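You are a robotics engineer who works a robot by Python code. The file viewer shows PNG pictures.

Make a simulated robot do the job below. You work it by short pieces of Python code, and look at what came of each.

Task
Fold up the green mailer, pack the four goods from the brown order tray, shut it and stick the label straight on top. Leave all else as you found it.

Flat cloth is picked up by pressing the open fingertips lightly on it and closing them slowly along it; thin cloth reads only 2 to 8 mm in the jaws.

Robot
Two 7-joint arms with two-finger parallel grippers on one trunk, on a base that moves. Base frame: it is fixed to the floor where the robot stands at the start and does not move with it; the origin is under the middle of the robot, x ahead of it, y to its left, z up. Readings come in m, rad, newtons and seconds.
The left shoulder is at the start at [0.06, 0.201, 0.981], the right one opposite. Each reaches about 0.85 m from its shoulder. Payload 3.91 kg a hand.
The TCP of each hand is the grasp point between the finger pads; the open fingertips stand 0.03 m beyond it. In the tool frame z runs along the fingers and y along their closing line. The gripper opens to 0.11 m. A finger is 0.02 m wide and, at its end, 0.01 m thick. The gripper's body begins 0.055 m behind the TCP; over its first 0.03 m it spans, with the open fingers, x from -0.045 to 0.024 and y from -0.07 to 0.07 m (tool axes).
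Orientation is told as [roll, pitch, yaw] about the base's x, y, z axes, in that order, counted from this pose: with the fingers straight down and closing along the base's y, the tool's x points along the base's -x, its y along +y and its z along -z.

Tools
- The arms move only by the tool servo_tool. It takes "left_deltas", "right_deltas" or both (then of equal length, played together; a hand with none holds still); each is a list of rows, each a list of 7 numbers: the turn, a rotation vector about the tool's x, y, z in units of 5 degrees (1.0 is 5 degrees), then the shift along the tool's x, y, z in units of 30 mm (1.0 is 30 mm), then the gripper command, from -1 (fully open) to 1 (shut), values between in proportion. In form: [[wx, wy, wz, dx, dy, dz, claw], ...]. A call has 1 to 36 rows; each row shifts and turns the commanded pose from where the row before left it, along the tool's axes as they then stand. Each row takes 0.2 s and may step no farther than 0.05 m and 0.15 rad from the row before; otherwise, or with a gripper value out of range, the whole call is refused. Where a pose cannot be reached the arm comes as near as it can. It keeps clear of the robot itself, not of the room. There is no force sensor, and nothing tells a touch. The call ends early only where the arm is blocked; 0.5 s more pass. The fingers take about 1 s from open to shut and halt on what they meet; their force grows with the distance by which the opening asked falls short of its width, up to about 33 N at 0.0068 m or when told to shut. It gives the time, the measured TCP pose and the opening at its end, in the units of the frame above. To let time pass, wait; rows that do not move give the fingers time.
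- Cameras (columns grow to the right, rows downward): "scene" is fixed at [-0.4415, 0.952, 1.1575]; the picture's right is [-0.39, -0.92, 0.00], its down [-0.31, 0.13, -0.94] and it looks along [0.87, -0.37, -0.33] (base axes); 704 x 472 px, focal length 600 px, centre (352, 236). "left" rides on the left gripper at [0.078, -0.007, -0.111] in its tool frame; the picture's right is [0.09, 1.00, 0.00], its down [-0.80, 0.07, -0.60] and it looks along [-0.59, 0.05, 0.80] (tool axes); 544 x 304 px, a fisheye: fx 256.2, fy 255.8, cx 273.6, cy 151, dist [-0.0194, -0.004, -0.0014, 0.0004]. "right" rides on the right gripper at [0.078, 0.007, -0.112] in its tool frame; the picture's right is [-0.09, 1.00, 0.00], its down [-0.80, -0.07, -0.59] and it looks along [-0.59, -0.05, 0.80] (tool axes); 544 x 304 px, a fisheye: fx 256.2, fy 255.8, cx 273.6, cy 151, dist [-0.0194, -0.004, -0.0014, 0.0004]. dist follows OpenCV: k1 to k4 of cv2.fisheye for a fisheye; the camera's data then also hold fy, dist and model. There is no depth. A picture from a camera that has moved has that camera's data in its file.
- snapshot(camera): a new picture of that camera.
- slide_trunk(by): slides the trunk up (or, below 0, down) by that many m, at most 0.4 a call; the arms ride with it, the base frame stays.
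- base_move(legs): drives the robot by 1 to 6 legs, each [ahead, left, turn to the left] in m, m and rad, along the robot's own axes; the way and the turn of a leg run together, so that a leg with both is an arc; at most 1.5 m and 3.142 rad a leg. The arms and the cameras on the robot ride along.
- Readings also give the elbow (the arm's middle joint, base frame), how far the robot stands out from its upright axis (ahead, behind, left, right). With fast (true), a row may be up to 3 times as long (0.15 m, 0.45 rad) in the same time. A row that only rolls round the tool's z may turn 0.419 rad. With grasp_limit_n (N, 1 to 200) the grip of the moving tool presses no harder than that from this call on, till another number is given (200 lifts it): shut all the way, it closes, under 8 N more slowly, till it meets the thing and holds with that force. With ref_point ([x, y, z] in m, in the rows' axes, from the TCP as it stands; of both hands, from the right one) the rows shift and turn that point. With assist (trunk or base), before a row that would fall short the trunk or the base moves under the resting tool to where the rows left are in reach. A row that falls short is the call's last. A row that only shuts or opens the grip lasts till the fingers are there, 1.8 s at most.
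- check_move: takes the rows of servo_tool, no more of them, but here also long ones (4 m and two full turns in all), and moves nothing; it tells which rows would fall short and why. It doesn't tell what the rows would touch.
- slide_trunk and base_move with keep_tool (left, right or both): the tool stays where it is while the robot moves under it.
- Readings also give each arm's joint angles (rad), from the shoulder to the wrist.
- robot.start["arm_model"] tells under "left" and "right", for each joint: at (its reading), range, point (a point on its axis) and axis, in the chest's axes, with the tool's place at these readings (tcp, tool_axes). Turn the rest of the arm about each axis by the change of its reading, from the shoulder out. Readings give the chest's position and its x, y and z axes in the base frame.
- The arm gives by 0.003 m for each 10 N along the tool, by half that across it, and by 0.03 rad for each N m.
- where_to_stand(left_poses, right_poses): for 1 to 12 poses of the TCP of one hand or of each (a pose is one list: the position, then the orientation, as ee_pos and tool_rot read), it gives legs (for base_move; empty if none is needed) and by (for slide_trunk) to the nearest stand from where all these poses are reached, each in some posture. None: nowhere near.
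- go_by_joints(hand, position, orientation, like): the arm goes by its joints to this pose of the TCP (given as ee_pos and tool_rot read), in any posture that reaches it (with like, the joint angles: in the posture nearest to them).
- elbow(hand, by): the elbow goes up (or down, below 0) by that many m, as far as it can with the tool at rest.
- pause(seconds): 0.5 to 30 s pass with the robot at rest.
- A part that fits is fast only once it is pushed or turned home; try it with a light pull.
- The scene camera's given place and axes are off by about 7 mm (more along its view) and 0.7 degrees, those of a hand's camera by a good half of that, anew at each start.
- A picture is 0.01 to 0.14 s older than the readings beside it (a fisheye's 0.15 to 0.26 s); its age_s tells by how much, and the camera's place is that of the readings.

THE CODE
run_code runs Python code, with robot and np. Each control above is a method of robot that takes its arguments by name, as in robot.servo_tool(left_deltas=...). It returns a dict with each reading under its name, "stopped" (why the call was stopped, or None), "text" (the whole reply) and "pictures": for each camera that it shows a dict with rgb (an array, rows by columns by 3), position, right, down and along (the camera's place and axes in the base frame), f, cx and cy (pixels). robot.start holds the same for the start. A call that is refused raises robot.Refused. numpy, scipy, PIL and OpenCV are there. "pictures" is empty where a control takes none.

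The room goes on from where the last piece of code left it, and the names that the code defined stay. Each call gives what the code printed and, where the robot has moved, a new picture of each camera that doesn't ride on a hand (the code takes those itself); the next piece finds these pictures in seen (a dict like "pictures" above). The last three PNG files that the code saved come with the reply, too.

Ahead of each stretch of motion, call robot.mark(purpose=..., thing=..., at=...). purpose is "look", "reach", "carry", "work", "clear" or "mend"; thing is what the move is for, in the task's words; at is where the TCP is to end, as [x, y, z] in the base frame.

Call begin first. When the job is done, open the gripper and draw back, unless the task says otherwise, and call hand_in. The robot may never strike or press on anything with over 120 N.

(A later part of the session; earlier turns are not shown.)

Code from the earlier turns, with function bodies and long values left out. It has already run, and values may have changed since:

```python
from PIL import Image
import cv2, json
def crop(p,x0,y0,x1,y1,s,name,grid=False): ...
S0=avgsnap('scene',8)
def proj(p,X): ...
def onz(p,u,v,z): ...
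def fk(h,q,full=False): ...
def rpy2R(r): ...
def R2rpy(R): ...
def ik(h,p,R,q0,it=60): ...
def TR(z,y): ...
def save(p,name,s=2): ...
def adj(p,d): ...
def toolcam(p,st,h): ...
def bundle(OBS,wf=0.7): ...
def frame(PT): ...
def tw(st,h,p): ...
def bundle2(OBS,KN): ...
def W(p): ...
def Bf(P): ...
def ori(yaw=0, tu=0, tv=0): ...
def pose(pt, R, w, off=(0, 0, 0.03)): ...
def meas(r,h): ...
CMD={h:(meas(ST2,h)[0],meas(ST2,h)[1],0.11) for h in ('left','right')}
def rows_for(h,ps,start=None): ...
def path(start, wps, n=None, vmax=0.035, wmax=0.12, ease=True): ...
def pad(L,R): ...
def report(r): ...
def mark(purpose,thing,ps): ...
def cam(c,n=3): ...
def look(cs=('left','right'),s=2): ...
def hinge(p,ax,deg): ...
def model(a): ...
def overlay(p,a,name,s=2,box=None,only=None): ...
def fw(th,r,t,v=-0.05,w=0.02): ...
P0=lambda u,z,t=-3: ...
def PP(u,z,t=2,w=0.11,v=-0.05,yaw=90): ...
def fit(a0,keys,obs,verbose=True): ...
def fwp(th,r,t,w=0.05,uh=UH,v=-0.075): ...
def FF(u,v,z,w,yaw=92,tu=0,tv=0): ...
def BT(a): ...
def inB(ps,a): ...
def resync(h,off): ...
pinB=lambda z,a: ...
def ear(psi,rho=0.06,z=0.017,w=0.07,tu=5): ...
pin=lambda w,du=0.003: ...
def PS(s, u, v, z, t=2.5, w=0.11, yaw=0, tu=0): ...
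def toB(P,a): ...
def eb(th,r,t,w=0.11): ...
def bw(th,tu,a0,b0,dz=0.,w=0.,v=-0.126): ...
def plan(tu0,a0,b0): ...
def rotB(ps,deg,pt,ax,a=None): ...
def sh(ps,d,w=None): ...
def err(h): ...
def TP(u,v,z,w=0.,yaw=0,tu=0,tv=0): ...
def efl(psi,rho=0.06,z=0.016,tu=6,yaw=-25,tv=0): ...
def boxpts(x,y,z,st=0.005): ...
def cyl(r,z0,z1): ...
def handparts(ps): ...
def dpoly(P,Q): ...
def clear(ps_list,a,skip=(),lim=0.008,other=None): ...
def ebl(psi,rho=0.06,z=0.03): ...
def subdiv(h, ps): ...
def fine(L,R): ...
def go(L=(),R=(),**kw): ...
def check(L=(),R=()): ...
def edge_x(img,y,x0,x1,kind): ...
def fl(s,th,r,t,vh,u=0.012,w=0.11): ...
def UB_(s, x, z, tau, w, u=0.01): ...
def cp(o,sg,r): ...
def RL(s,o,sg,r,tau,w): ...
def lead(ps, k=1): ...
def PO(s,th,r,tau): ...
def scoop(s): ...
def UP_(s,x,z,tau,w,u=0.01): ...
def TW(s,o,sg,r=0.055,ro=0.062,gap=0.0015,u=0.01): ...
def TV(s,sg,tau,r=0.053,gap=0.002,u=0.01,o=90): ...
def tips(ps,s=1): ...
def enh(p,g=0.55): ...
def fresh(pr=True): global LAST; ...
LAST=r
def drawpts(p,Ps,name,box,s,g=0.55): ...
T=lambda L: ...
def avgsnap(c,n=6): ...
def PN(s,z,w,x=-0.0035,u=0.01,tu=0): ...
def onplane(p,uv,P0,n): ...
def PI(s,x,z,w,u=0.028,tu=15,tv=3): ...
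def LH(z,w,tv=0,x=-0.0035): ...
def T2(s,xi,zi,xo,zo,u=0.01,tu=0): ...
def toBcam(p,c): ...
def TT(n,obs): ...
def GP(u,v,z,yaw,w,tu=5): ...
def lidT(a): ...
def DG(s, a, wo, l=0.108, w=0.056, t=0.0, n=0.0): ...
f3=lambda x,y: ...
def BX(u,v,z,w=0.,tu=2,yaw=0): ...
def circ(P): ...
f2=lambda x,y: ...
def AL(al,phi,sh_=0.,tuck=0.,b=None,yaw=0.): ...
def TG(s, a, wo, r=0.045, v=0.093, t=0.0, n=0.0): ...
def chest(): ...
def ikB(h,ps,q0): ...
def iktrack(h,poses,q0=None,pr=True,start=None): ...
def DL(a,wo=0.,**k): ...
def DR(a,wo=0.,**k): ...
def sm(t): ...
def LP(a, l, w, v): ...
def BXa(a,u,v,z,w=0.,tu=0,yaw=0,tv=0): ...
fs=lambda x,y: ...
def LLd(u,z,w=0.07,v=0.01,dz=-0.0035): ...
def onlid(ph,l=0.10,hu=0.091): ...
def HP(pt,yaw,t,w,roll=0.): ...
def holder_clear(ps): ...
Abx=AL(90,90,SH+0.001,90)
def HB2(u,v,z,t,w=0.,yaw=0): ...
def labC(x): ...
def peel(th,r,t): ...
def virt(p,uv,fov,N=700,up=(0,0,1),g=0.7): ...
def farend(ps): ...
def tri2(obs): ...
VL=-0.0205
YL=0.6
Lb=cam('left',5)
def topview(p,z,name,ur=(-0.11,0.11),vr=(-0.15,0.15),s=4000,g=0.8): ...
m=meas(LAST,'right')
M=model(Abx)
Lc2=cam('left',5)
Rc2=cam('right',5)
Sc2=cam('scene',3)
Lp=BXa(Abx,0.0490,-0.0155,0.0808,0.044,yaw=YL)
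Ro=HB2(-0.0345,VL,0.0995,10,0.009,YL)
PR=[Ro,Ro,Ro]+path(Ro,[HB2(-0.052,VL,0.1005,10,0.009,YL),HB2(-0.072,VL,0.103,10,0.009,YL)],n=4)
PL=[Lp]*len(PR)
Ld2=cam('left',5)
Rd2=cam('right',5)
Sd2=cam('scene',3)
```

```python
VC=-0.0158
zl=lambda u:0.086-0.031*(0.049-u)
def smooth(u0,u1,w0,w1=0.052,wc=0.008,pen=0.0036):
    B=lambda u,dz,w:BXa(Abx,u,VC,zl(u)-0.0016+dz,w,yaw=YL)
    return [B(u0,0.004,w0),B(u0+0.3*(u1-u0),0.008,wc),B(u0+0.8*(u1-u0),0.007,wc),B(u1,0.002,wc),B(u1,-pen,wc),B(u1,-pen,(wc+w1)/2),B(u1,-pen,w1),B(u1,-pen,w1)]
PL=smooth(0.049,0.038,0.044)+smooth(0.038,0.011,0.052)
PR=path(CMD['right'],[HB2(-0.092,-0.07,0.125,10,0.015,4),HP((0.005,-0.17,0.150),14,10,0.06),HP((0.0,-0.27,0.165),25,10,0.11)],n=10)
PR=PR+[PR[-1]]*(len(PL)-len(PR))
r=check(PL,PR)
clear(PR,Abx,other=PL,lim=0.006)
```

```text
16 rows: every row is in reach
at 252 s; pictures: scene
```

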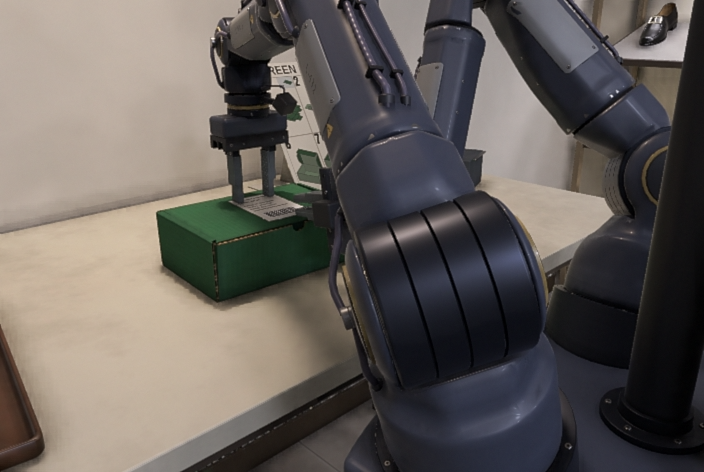

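```python
def smooth(u0,u1,w0,w1=0.052,wc=0.008,pen=0.0036):
    B=lambda u,dz,w:BXa(Abx,u,VC,zl(u)-0.0016+dz,w,yaw=YL)
    return [B(u0,0.006,w0),B(u0+0.35*(u1-u0),0.009,wc),B(u0+0.85*(u1-u0),0.007,wc),B(u1,0.002,wc),B(u1,-pen,wc),B(u1,-pen,(wc+w1)/2),B(u1,-pen,w1),B(u1,-pen,w1)]
PL=smooth(0.049,0.038,0.044)+smooth(0.038,0.011,0.052)
mark('work','label',PL[-1])
r=go(PL,PR)
print(err('right').round(1),err('left').round(1))
Le2=cam('left',5); Re2=cam('right',5); Se2=cam('scene',3)
save(enh(Le2,0.8),'l.png',3); save(enh(Re2),'r.png',3); crop(enh(Se2,0.7),130,80,400,320,5,'s.png')
```

```text
left  tip [ 0.1166 -0.0276  0.0842] err_mm [ 0.5 -2.1  4.6] rot_deg [-0.1 -0.3  0.1] w 0.0522 q [-0.7   1.02 -0.48  1.05  0.09  1.27  0.31]
right tip [-0.0001 -0.2692  0.1659] err_mm [-0.2  0.8  0.5] rot_deg [ 0.5 -0.7 -0.2] w 0.1098 q [ 0.39  0.14 -0.32  2.42 -1.28 -1.08 -1.3 ]
t 256.9 stopped None chest z 0.9818
TEXT: ["left joints allow a turn about the tool's z of: [3.665, -2.967]", "right joints allow a turn about the tool's z of: [4.189, -1.571]"]
[-0.2  0.8  0.5] [ 0.5 -2.1  4.6]
at 257 s; pictures: scene, l.png, r.png, s.png
```

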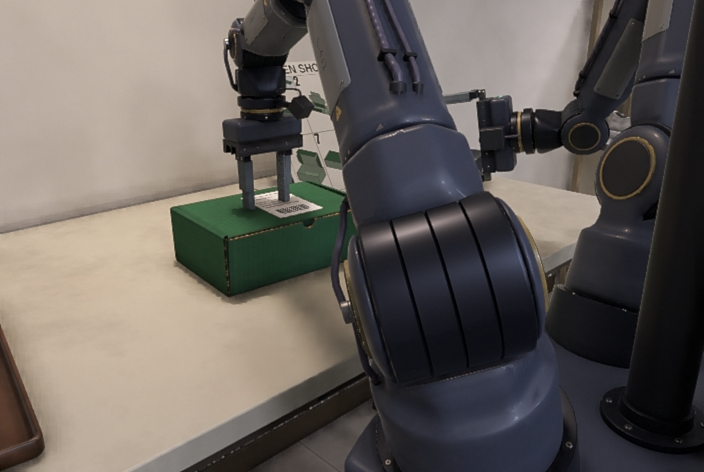

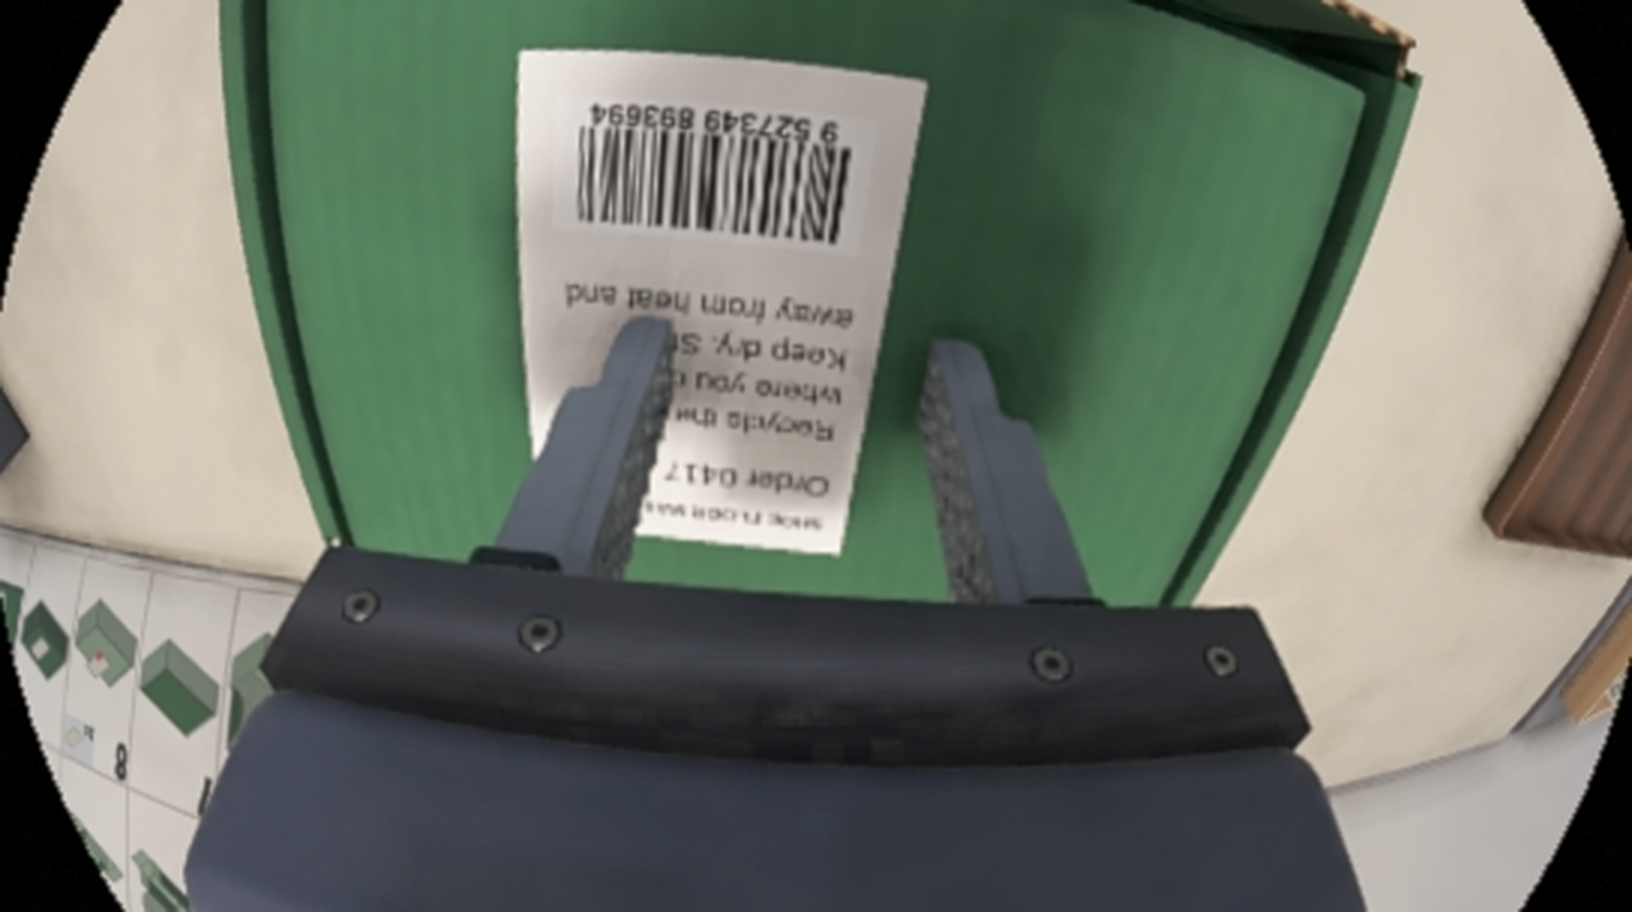

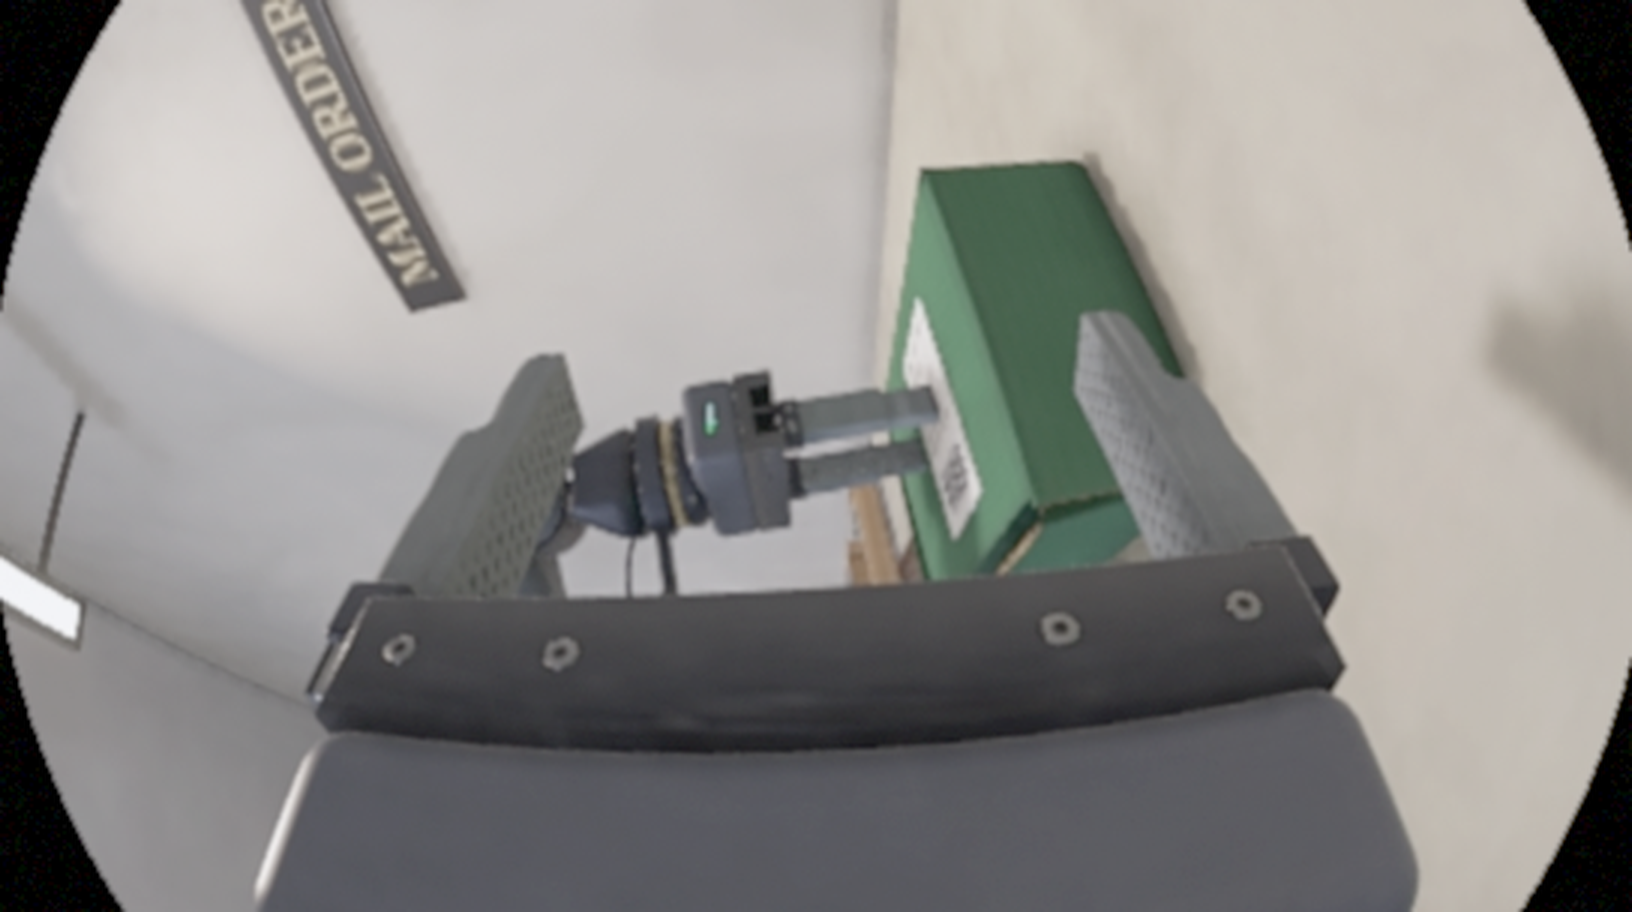

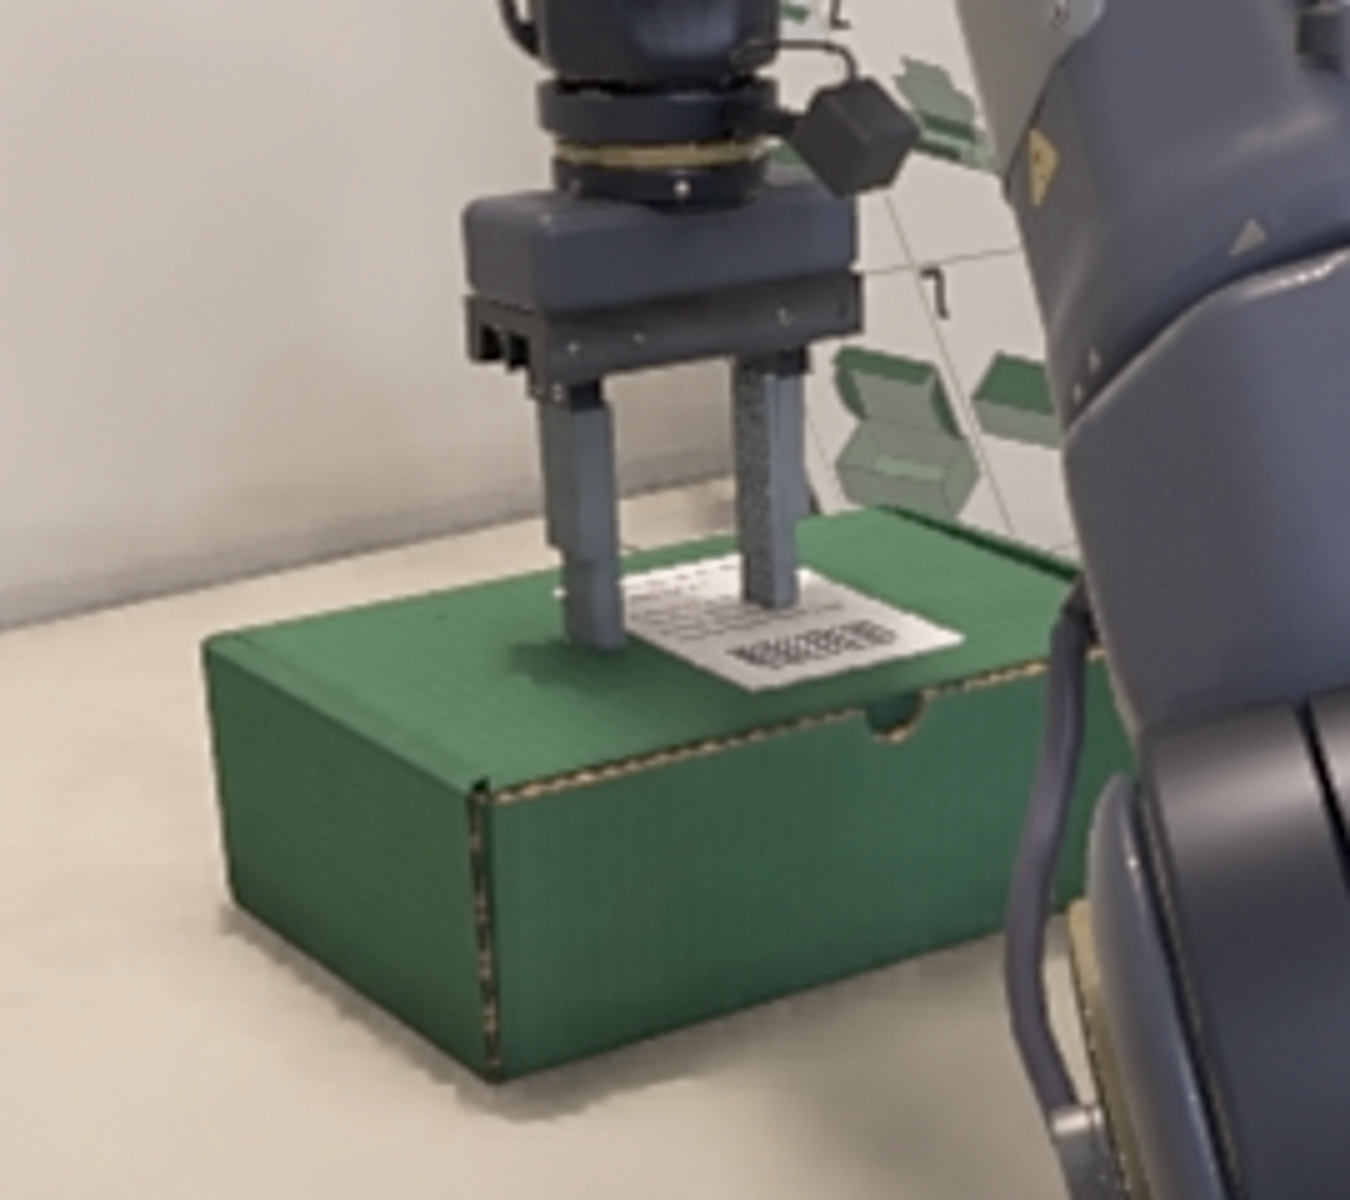

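```python
_=topview(Le2,lambda u:0.0845-0.031*(0.011-u),'t.png',ur=(-0.10,0.10),vr=(-0.17,0.13),s=5000)
def onlid(p,uv):
    z=0.084
    for _ in range(4):
        X=toB(onz(p,*f3(*uv),z),Abx); z=0.0845-0.031*(0.011-X[0])
    return X
C={nm:onlid(Le2,uv) for nm,uv in [('nR',(520,51)),('nL',(927,80)),('fL',(839,555)),('f2',(637,535)),('eR',(533,455)),('lidFL',(1364,95)),('lidF2',(1140,3)),('lidL2',(1168,603)),('lidR1',(268,3)),('lidR2',(352,543))]}
for k,v in C.items(): print(k,v.round(4))
ang=lambda a,b:np.degrees(np.arctan2((C[b]-C[a])[1],(C[b]-C[a])[0]))
print('label L',ang('nL','fL'),'label R',ang('nR','eR'),'near',ang('nR','nL')-90,'lid L',ang('lidFL','lidL2'),'lid R',ang('lidR1','lidR2'),'front',ang('lidF2','lidFL')-90)
```

```text
nR [-0.0528 -0.0777  0.0825]
nL [-0.0514 -0.0009  0.0826]
fL [ 0.0642 -0.0037  0.0861]
f2 [ 0.0632 -0.0551  0.0861]
eR [ 0.041  -0.0802  0.0854]
lidFL [-0.0731  0.096   0.0819]
lidF2 [-0.0752  0.0373  0.0818]
lidL2 [0.0765 0.0957 0.0865]
lidR1 [-0.0702 -0.1401  0.082 ]
lidR2 [ 0.0791 -0.1445  0.0866]
label L -1.3689179425251259 label R -1.538695917382823 near -1.0265130645715743 lid L -0.12565648920671083 lid R -1.6753163537806244 front -2.052368920885044
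at 257 s; pictures: t.png
```

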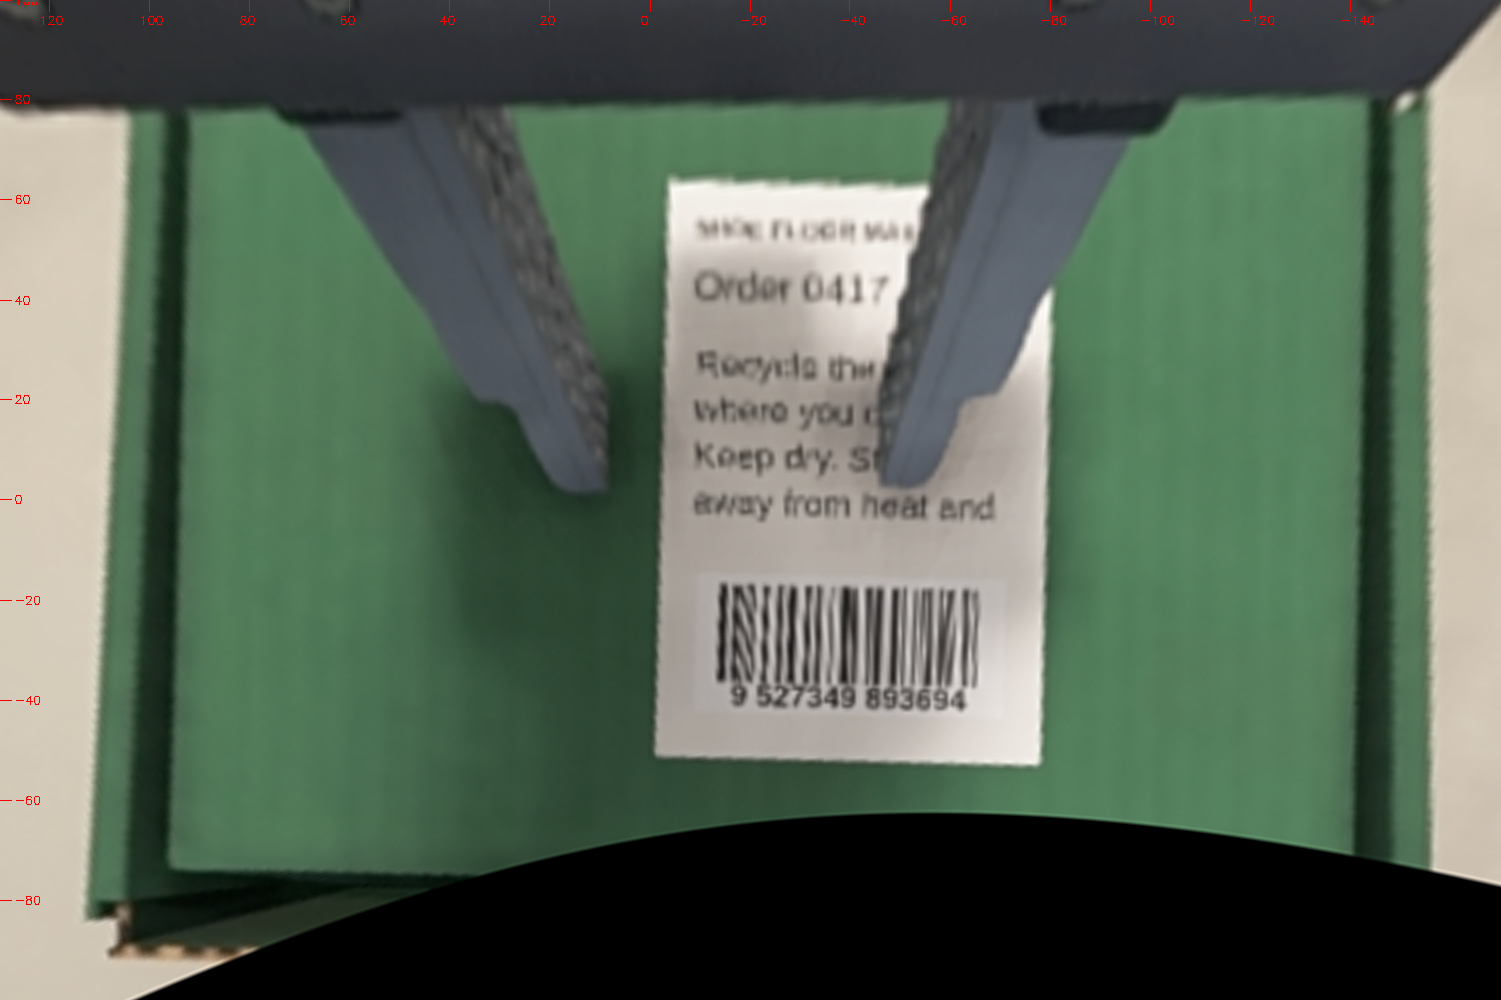

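```python
YL=-1.2
zl=lambda u:0.0843-0.034*(0.011-u)
vc=lambda u:-0.0405-0.024*(u-0.005)+0.002
def dab(u0,v0,w0,u1,w1,pen=0.0040):
    B=lambda u,v,dz,w:BXa(Abx,u,v,zl(u)-0.0016+dz,w,yaw=YL)
    v1=vc(u1); I=lambda f:(u0+f*(u1-u0),v0+f*(v1-v0))
    return [B(u0,v0,0.006,w0),B(*I(0.5),0.009,w1),B(u1,v1,0.005,w1),B(u1,v1,-pen,w1),B(u1,v1,-pen,w1),B(u1,v1,-pen,w1)]
PL=dab(0.011,VC,0.052,0.004,0.040)+dab(0.004,vc(0.004),0.040,-0.019,0.040)+dab(-0.019,vc(-0.019),0.040,-0.041,0.040,0.0045)
r=check(PL,())
clear(PL,Abx,other=CMD['right'],lim=-1)
mark('work','label',PL[-1])
r=go(PL,())
print(err('right').round(1),err('left').round(1))
Lf2=cam('left',5); Rf2=cam('right',5); Sf2=cam('scene',3)
save(enh(Lf2,0.8),'l.png',3); save(enh(Rf2),'r.png',3); crop(enh(Sf2,0.7),130,80,400,320,5,'s.png')
```

```text
18 rows: every row is in reach
left  tip [ 0.0637 -0.0471  0.0822] err_mm [ 0.9 -3.5  5.8] rot_deg [-0.1 -0.3  0.1] w 0.0401 q [-0.83  0.93 -0.5   1.26  0.09  1.17  0.34]
right tip [-0.0003 -0.2692  0.1659] err_mm [-0.4  0.8  0.5] rot_deg [ 0.5 -0.7 -0.2] w 0.1098 q [ 0.39  0.14 -0.32  2.42 -1.28 -1.08 -1.3 ]
t 260.6 stopped None chest z 0.9796
TEXT: ["left joints allow a turn about the tool's z of: [3.84, -3.142]"]
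[-0.4  0.8  0.5] [ 0.9 -3.5  5.8]
at 261 s; pictures: scene, l.png, r.png, s.png
```

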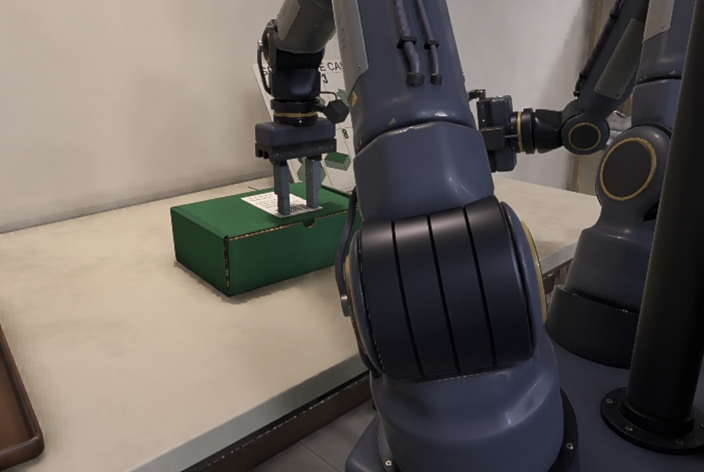

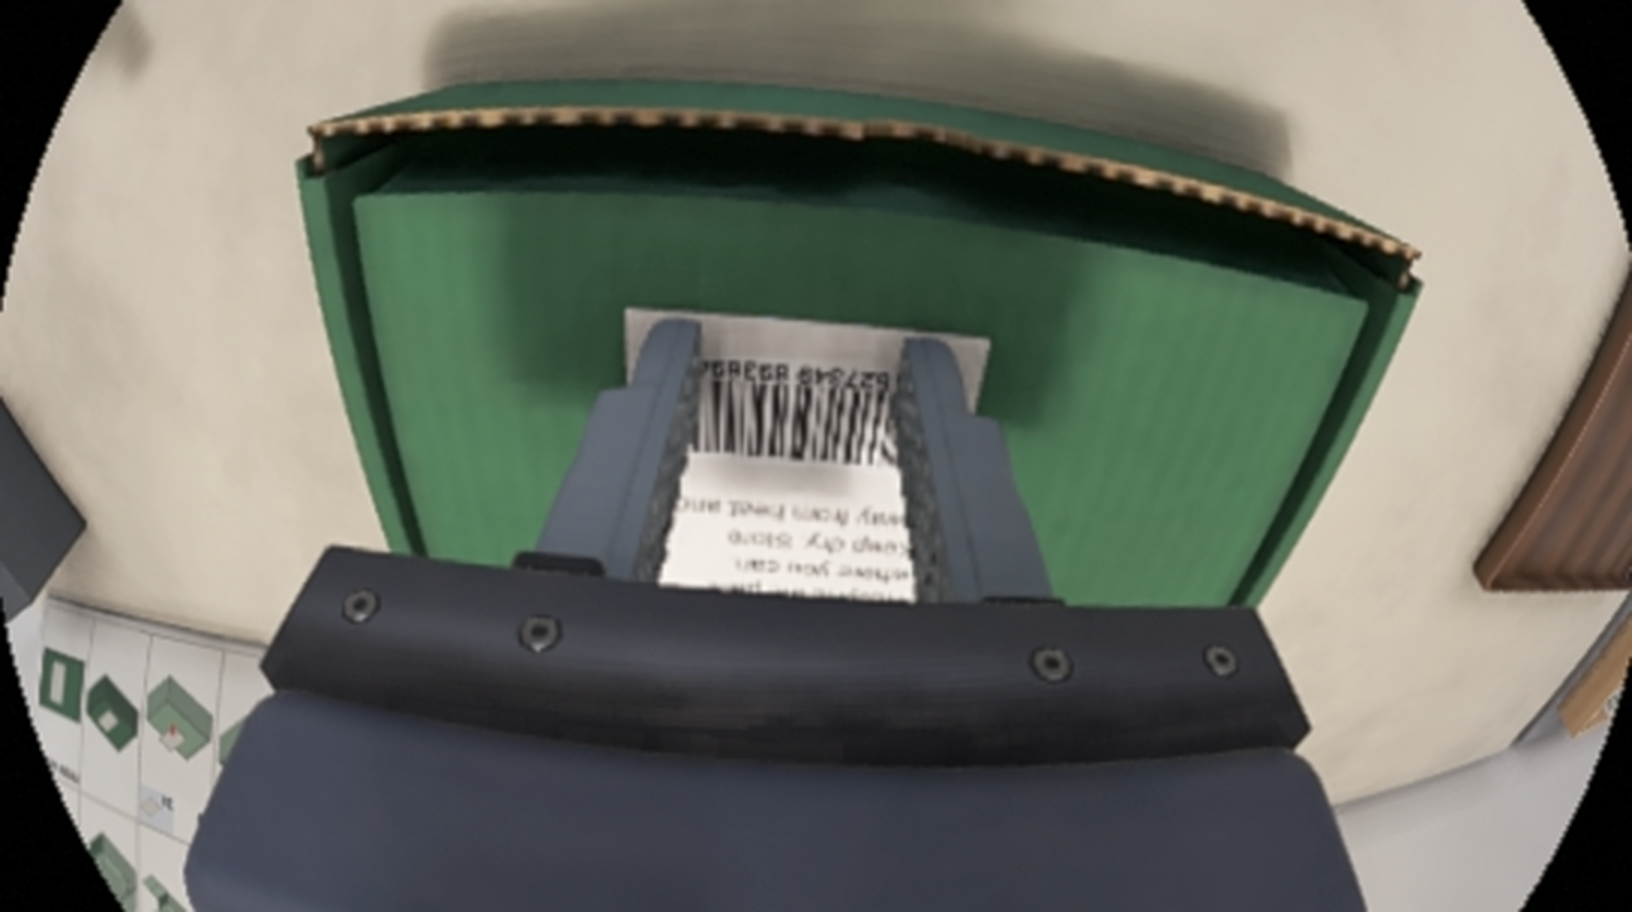

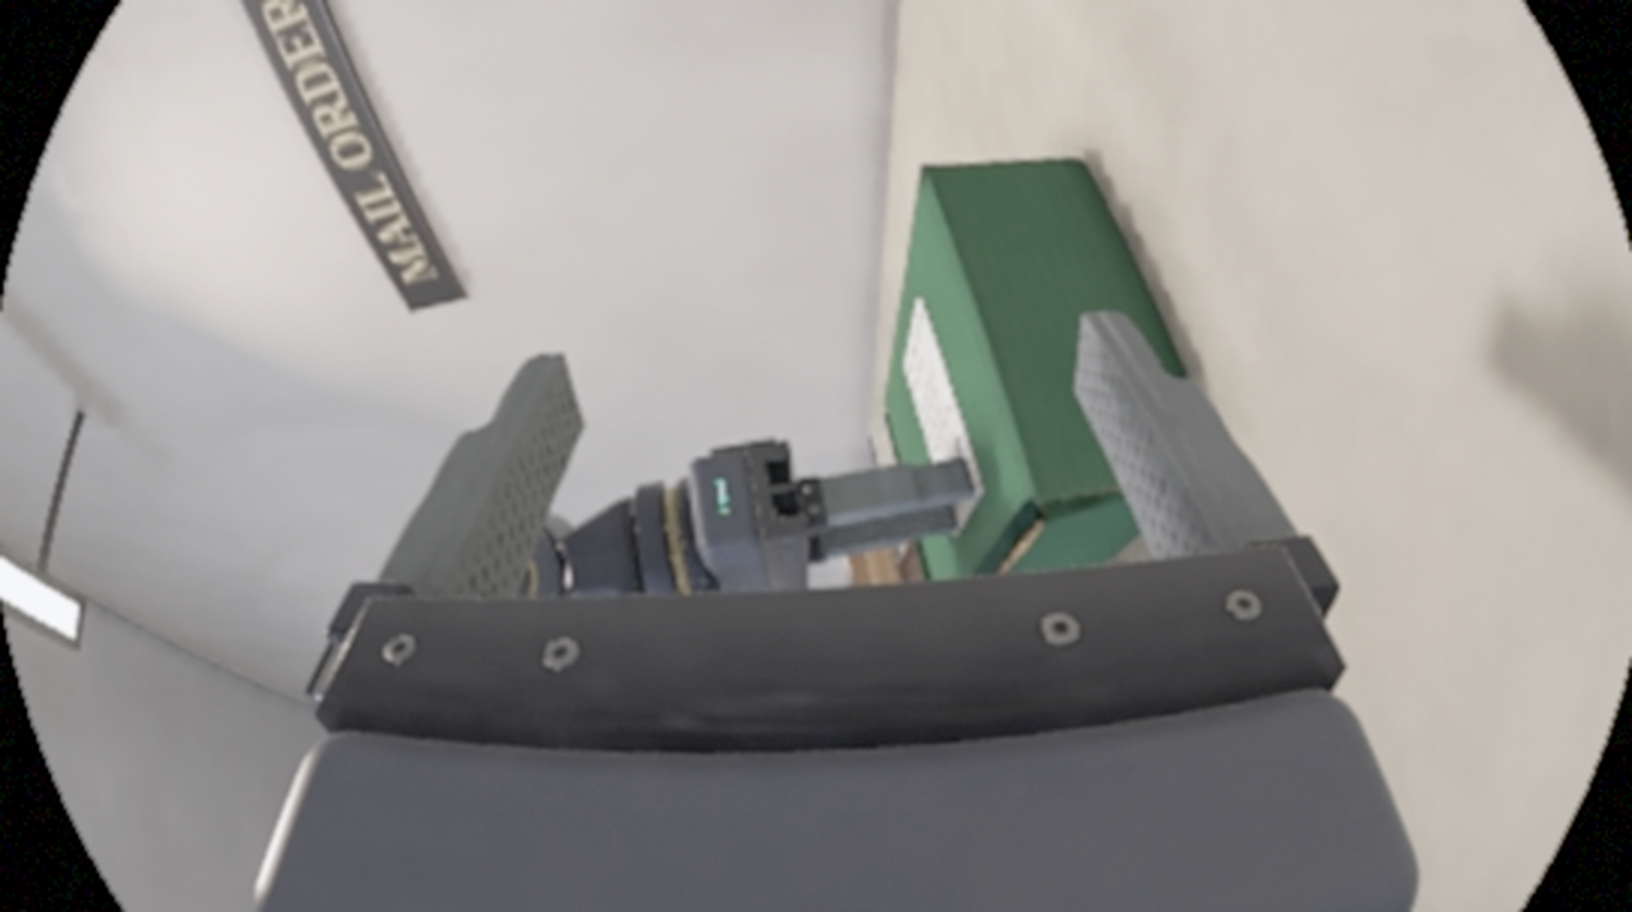

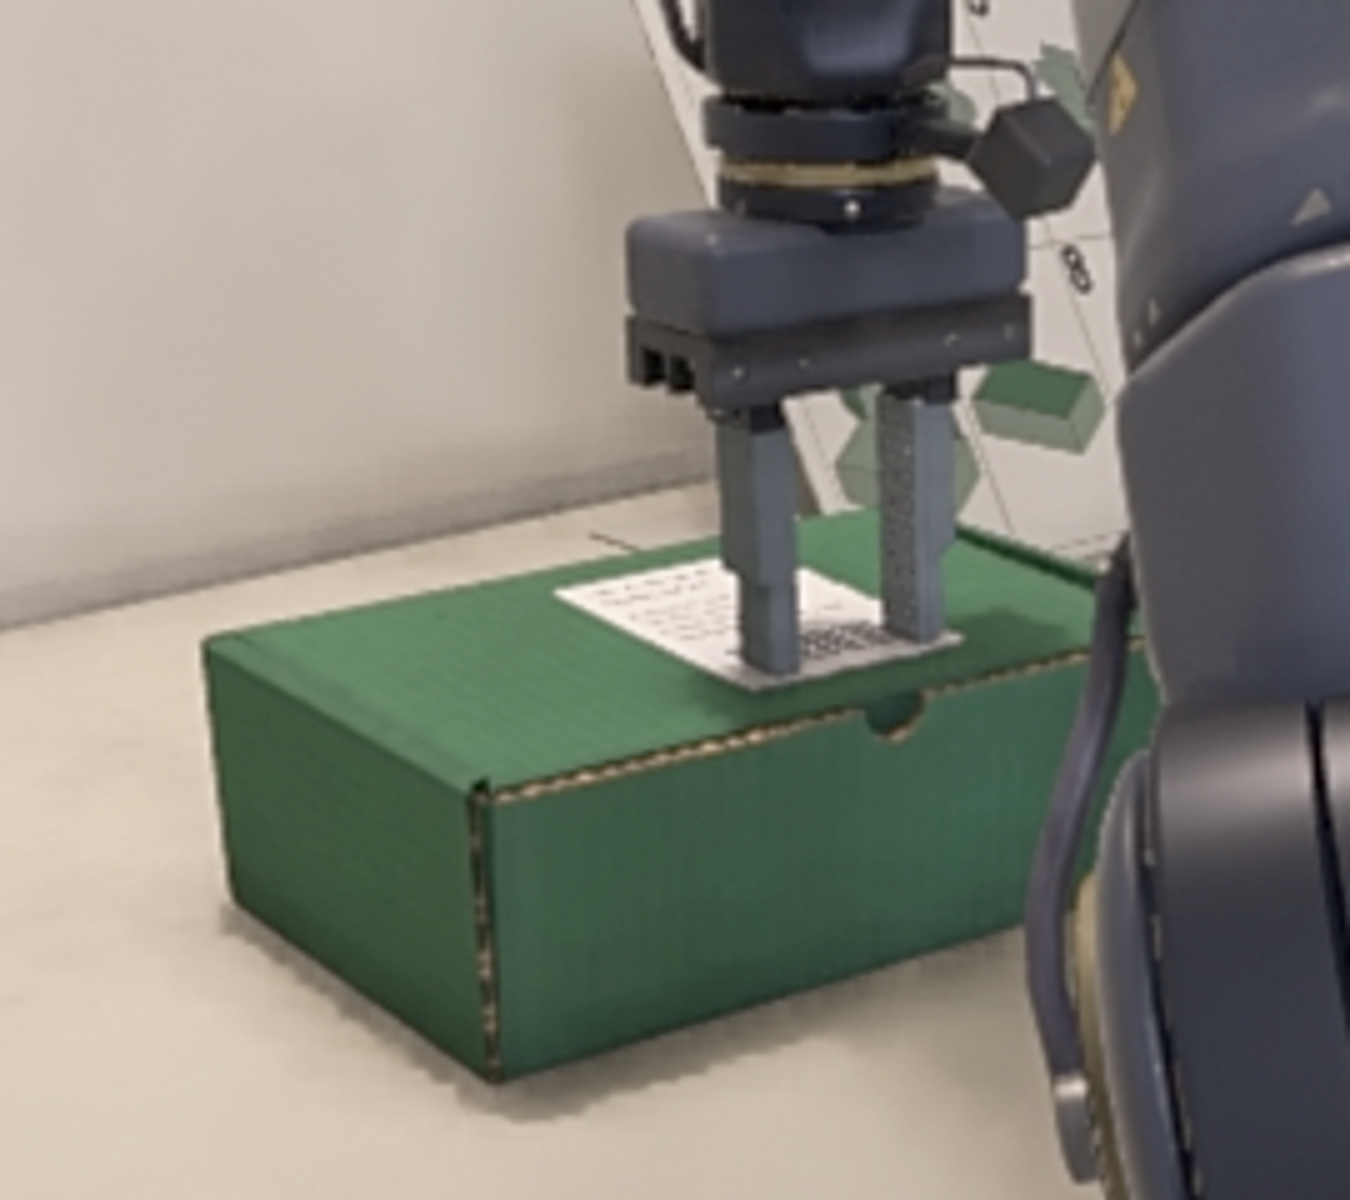

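```python
PL=path(CMD['left'],[BXa(Abx,-0.042,vc(-0.041),0.105,0.040,yaw=YL),BXa(Abx,-0.055,-0.015,0.165,0.09,yaw=YL),BXa(Abx,-0.075,0.02,0.215,0.11,yaw=YL)],n=7)
r=check(PL,())
mark('clear','green mailer',PL[-1])
r=go(PL,())
Lg2=cam('left',6); Rg2=cam('right',6); Sg2=cam('scene',4)
save(enh(Lg2,0.8),'l.png',3); crop(enh(Rg2,0.7),270,30,420,210,6,'r.png')
_=topview(Lg2,zl,'t.png',ur=(-0.115,0.11),vr=(-0.18,0.135),s=4500)
```

```text
7 rows: every row is in reach
left  tip [0.0319 0.0159 0.217 ] err_mm [-0.9 -0.   2. ] rot_deg [-0.1 -0.4  0.1] w 0.1099 q [-0.9   0.65 -0.57  1.25  0.01  1.45  0.3 ]
right tip [-0.     -0.2691  0.1659] err_mm [-0.1  0.9  0.5] rot_deg [ 0.5 -0.7 -0.2] w 0.1098 q [ 0.39  0.14 -0.32  2.42 -1.28 -1.08 -1.3 ]
t 262.4 stopped None chest z 0.98
TEXT: ["left joints allow a turn about the tool's z of: [3.665, -3.316]"]
at 262 s; pictures: scene, l.png, r.png, t.png
```

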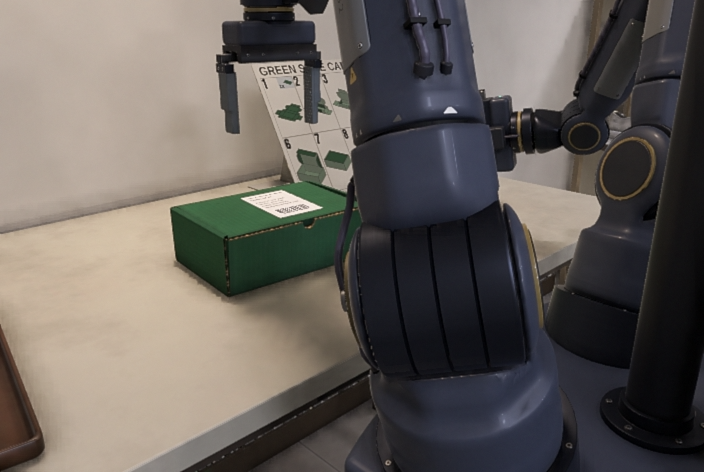

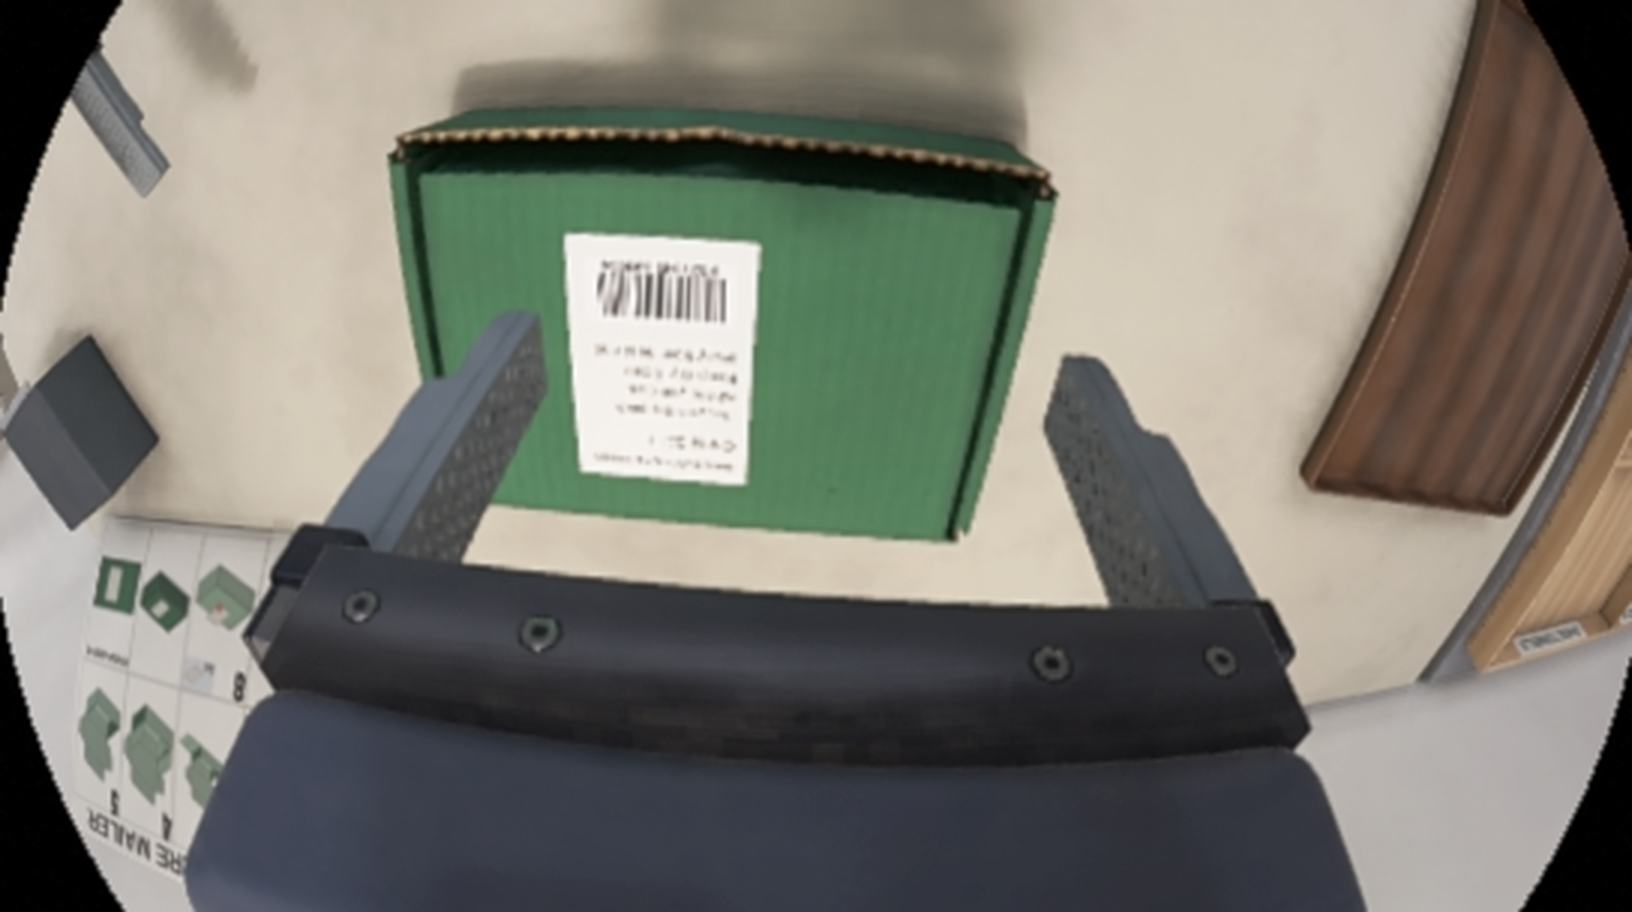

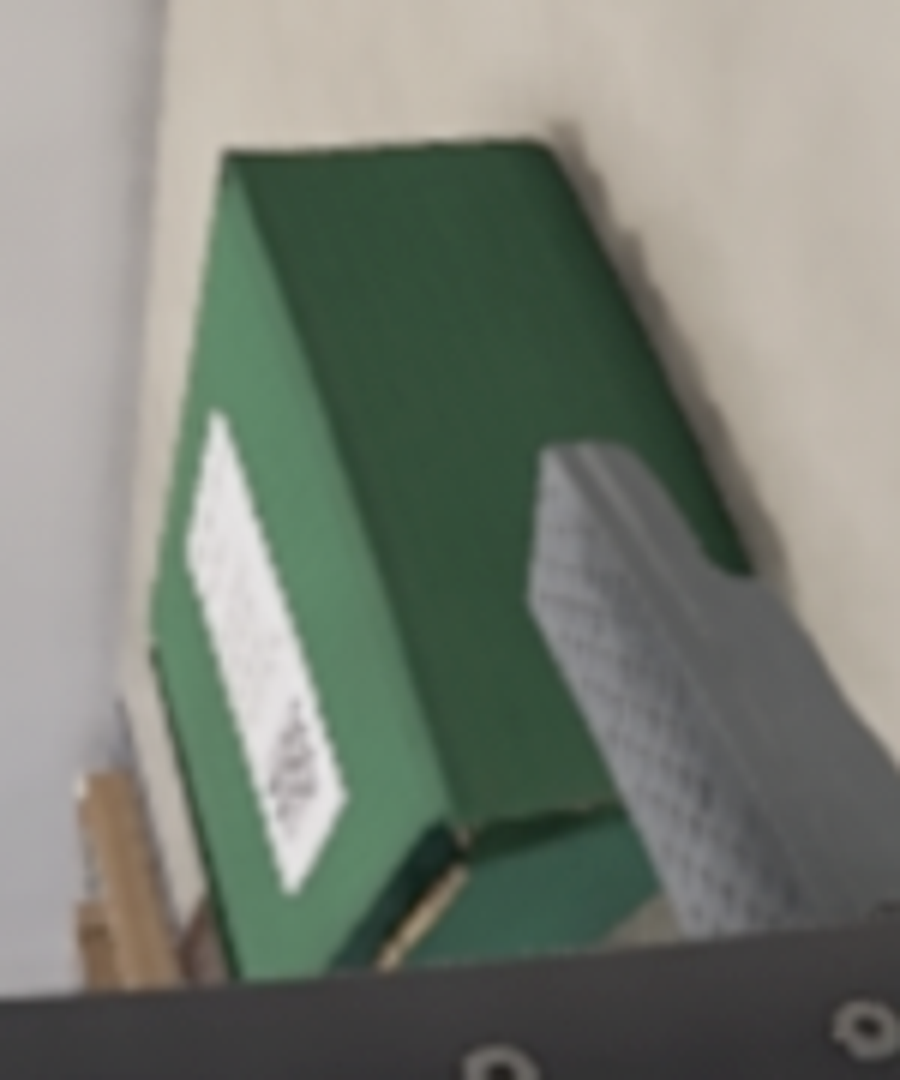

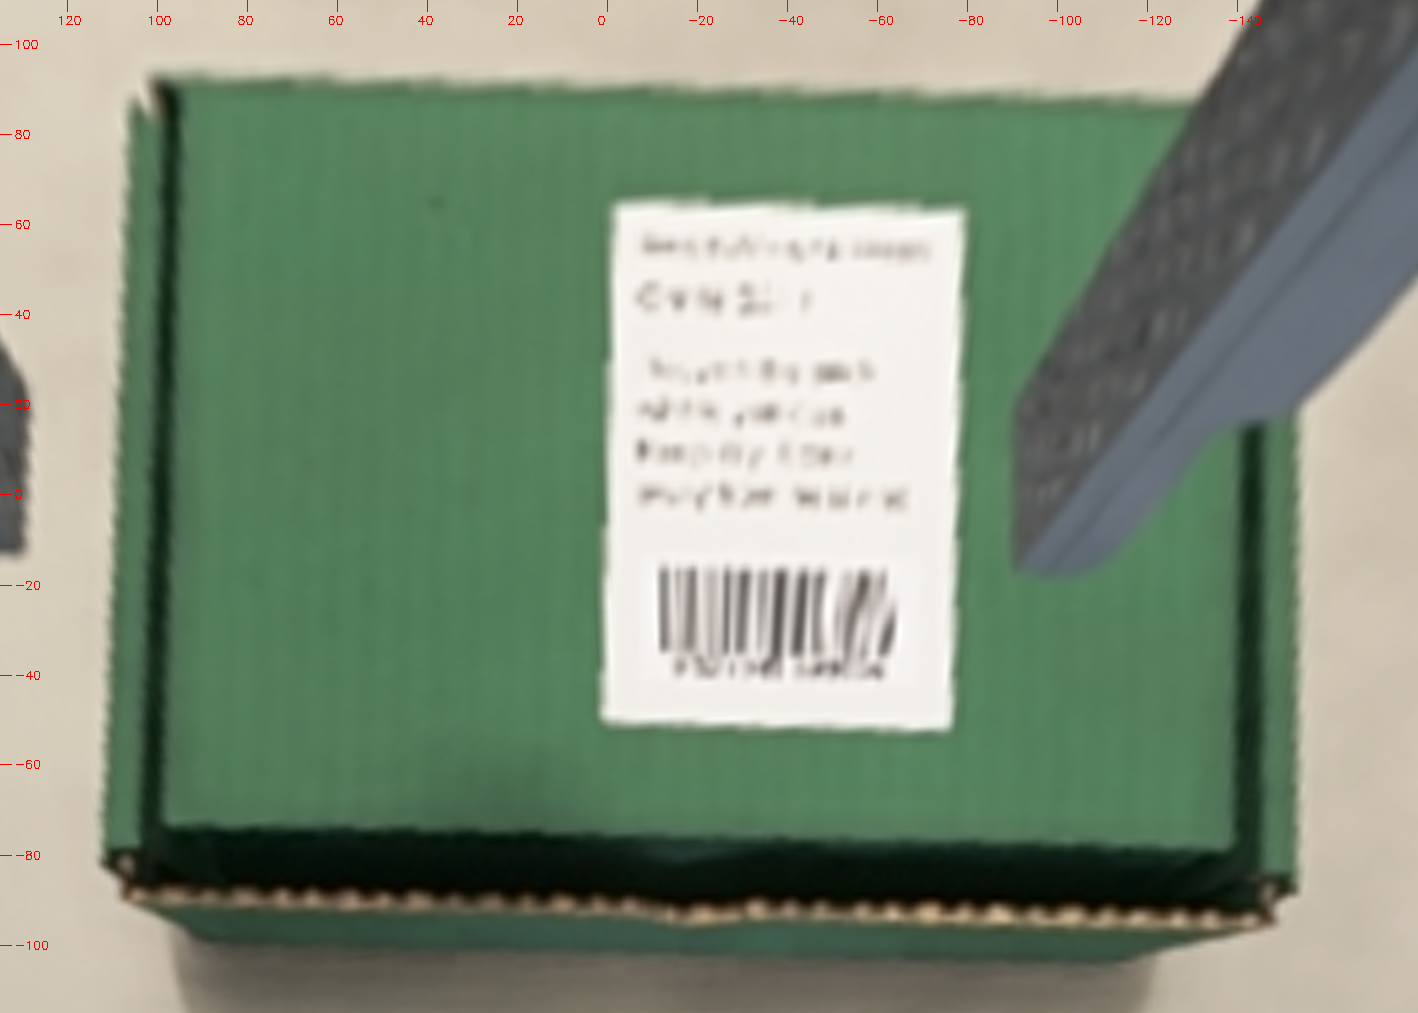

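```python
r=robot.pause(seconds=3)
Sh2=cam('scene',4); Lh2=cam('left',4)
d=np.abs(cv2.GaussianBlur(Sh2['rgb'].astype(float),(0,0),1)-cv2.GaussianBlur(Sg2['rgb'].astype(float),(0,0),1)).max(2)
print('box region change',d[175:300,165:350].max().round(1))
def sl(a,b): return np.degrees(np.arctan2(b[1]-a[1],b[0]-a[0]))
print('label near edge',sl((601,720),(950,731)),'label sides',sl((612,203),(601,720))-90,sl((967,210),(950,731))-90,'lid front',sl((161,824),(1235,852)),'lid back',sl((180,76),(1190,103)))
a=np.hstack([enh(S0,0.7)['rgb'],enh(Sh2,0.7)['rgb']]); Image.fromarray(a).save('cmp.png')
save(enh(Lh2,0.8),'l.png',3)
```

```text
box region change 10.0
label near edge 1.8052865215131741 label sides 1.218875235131307 1.8688729244122868 lid front 1.4934064300854435 lid back 1.5313046477581485
at 265 s; pictures: scene, cmp.png, l.png
```

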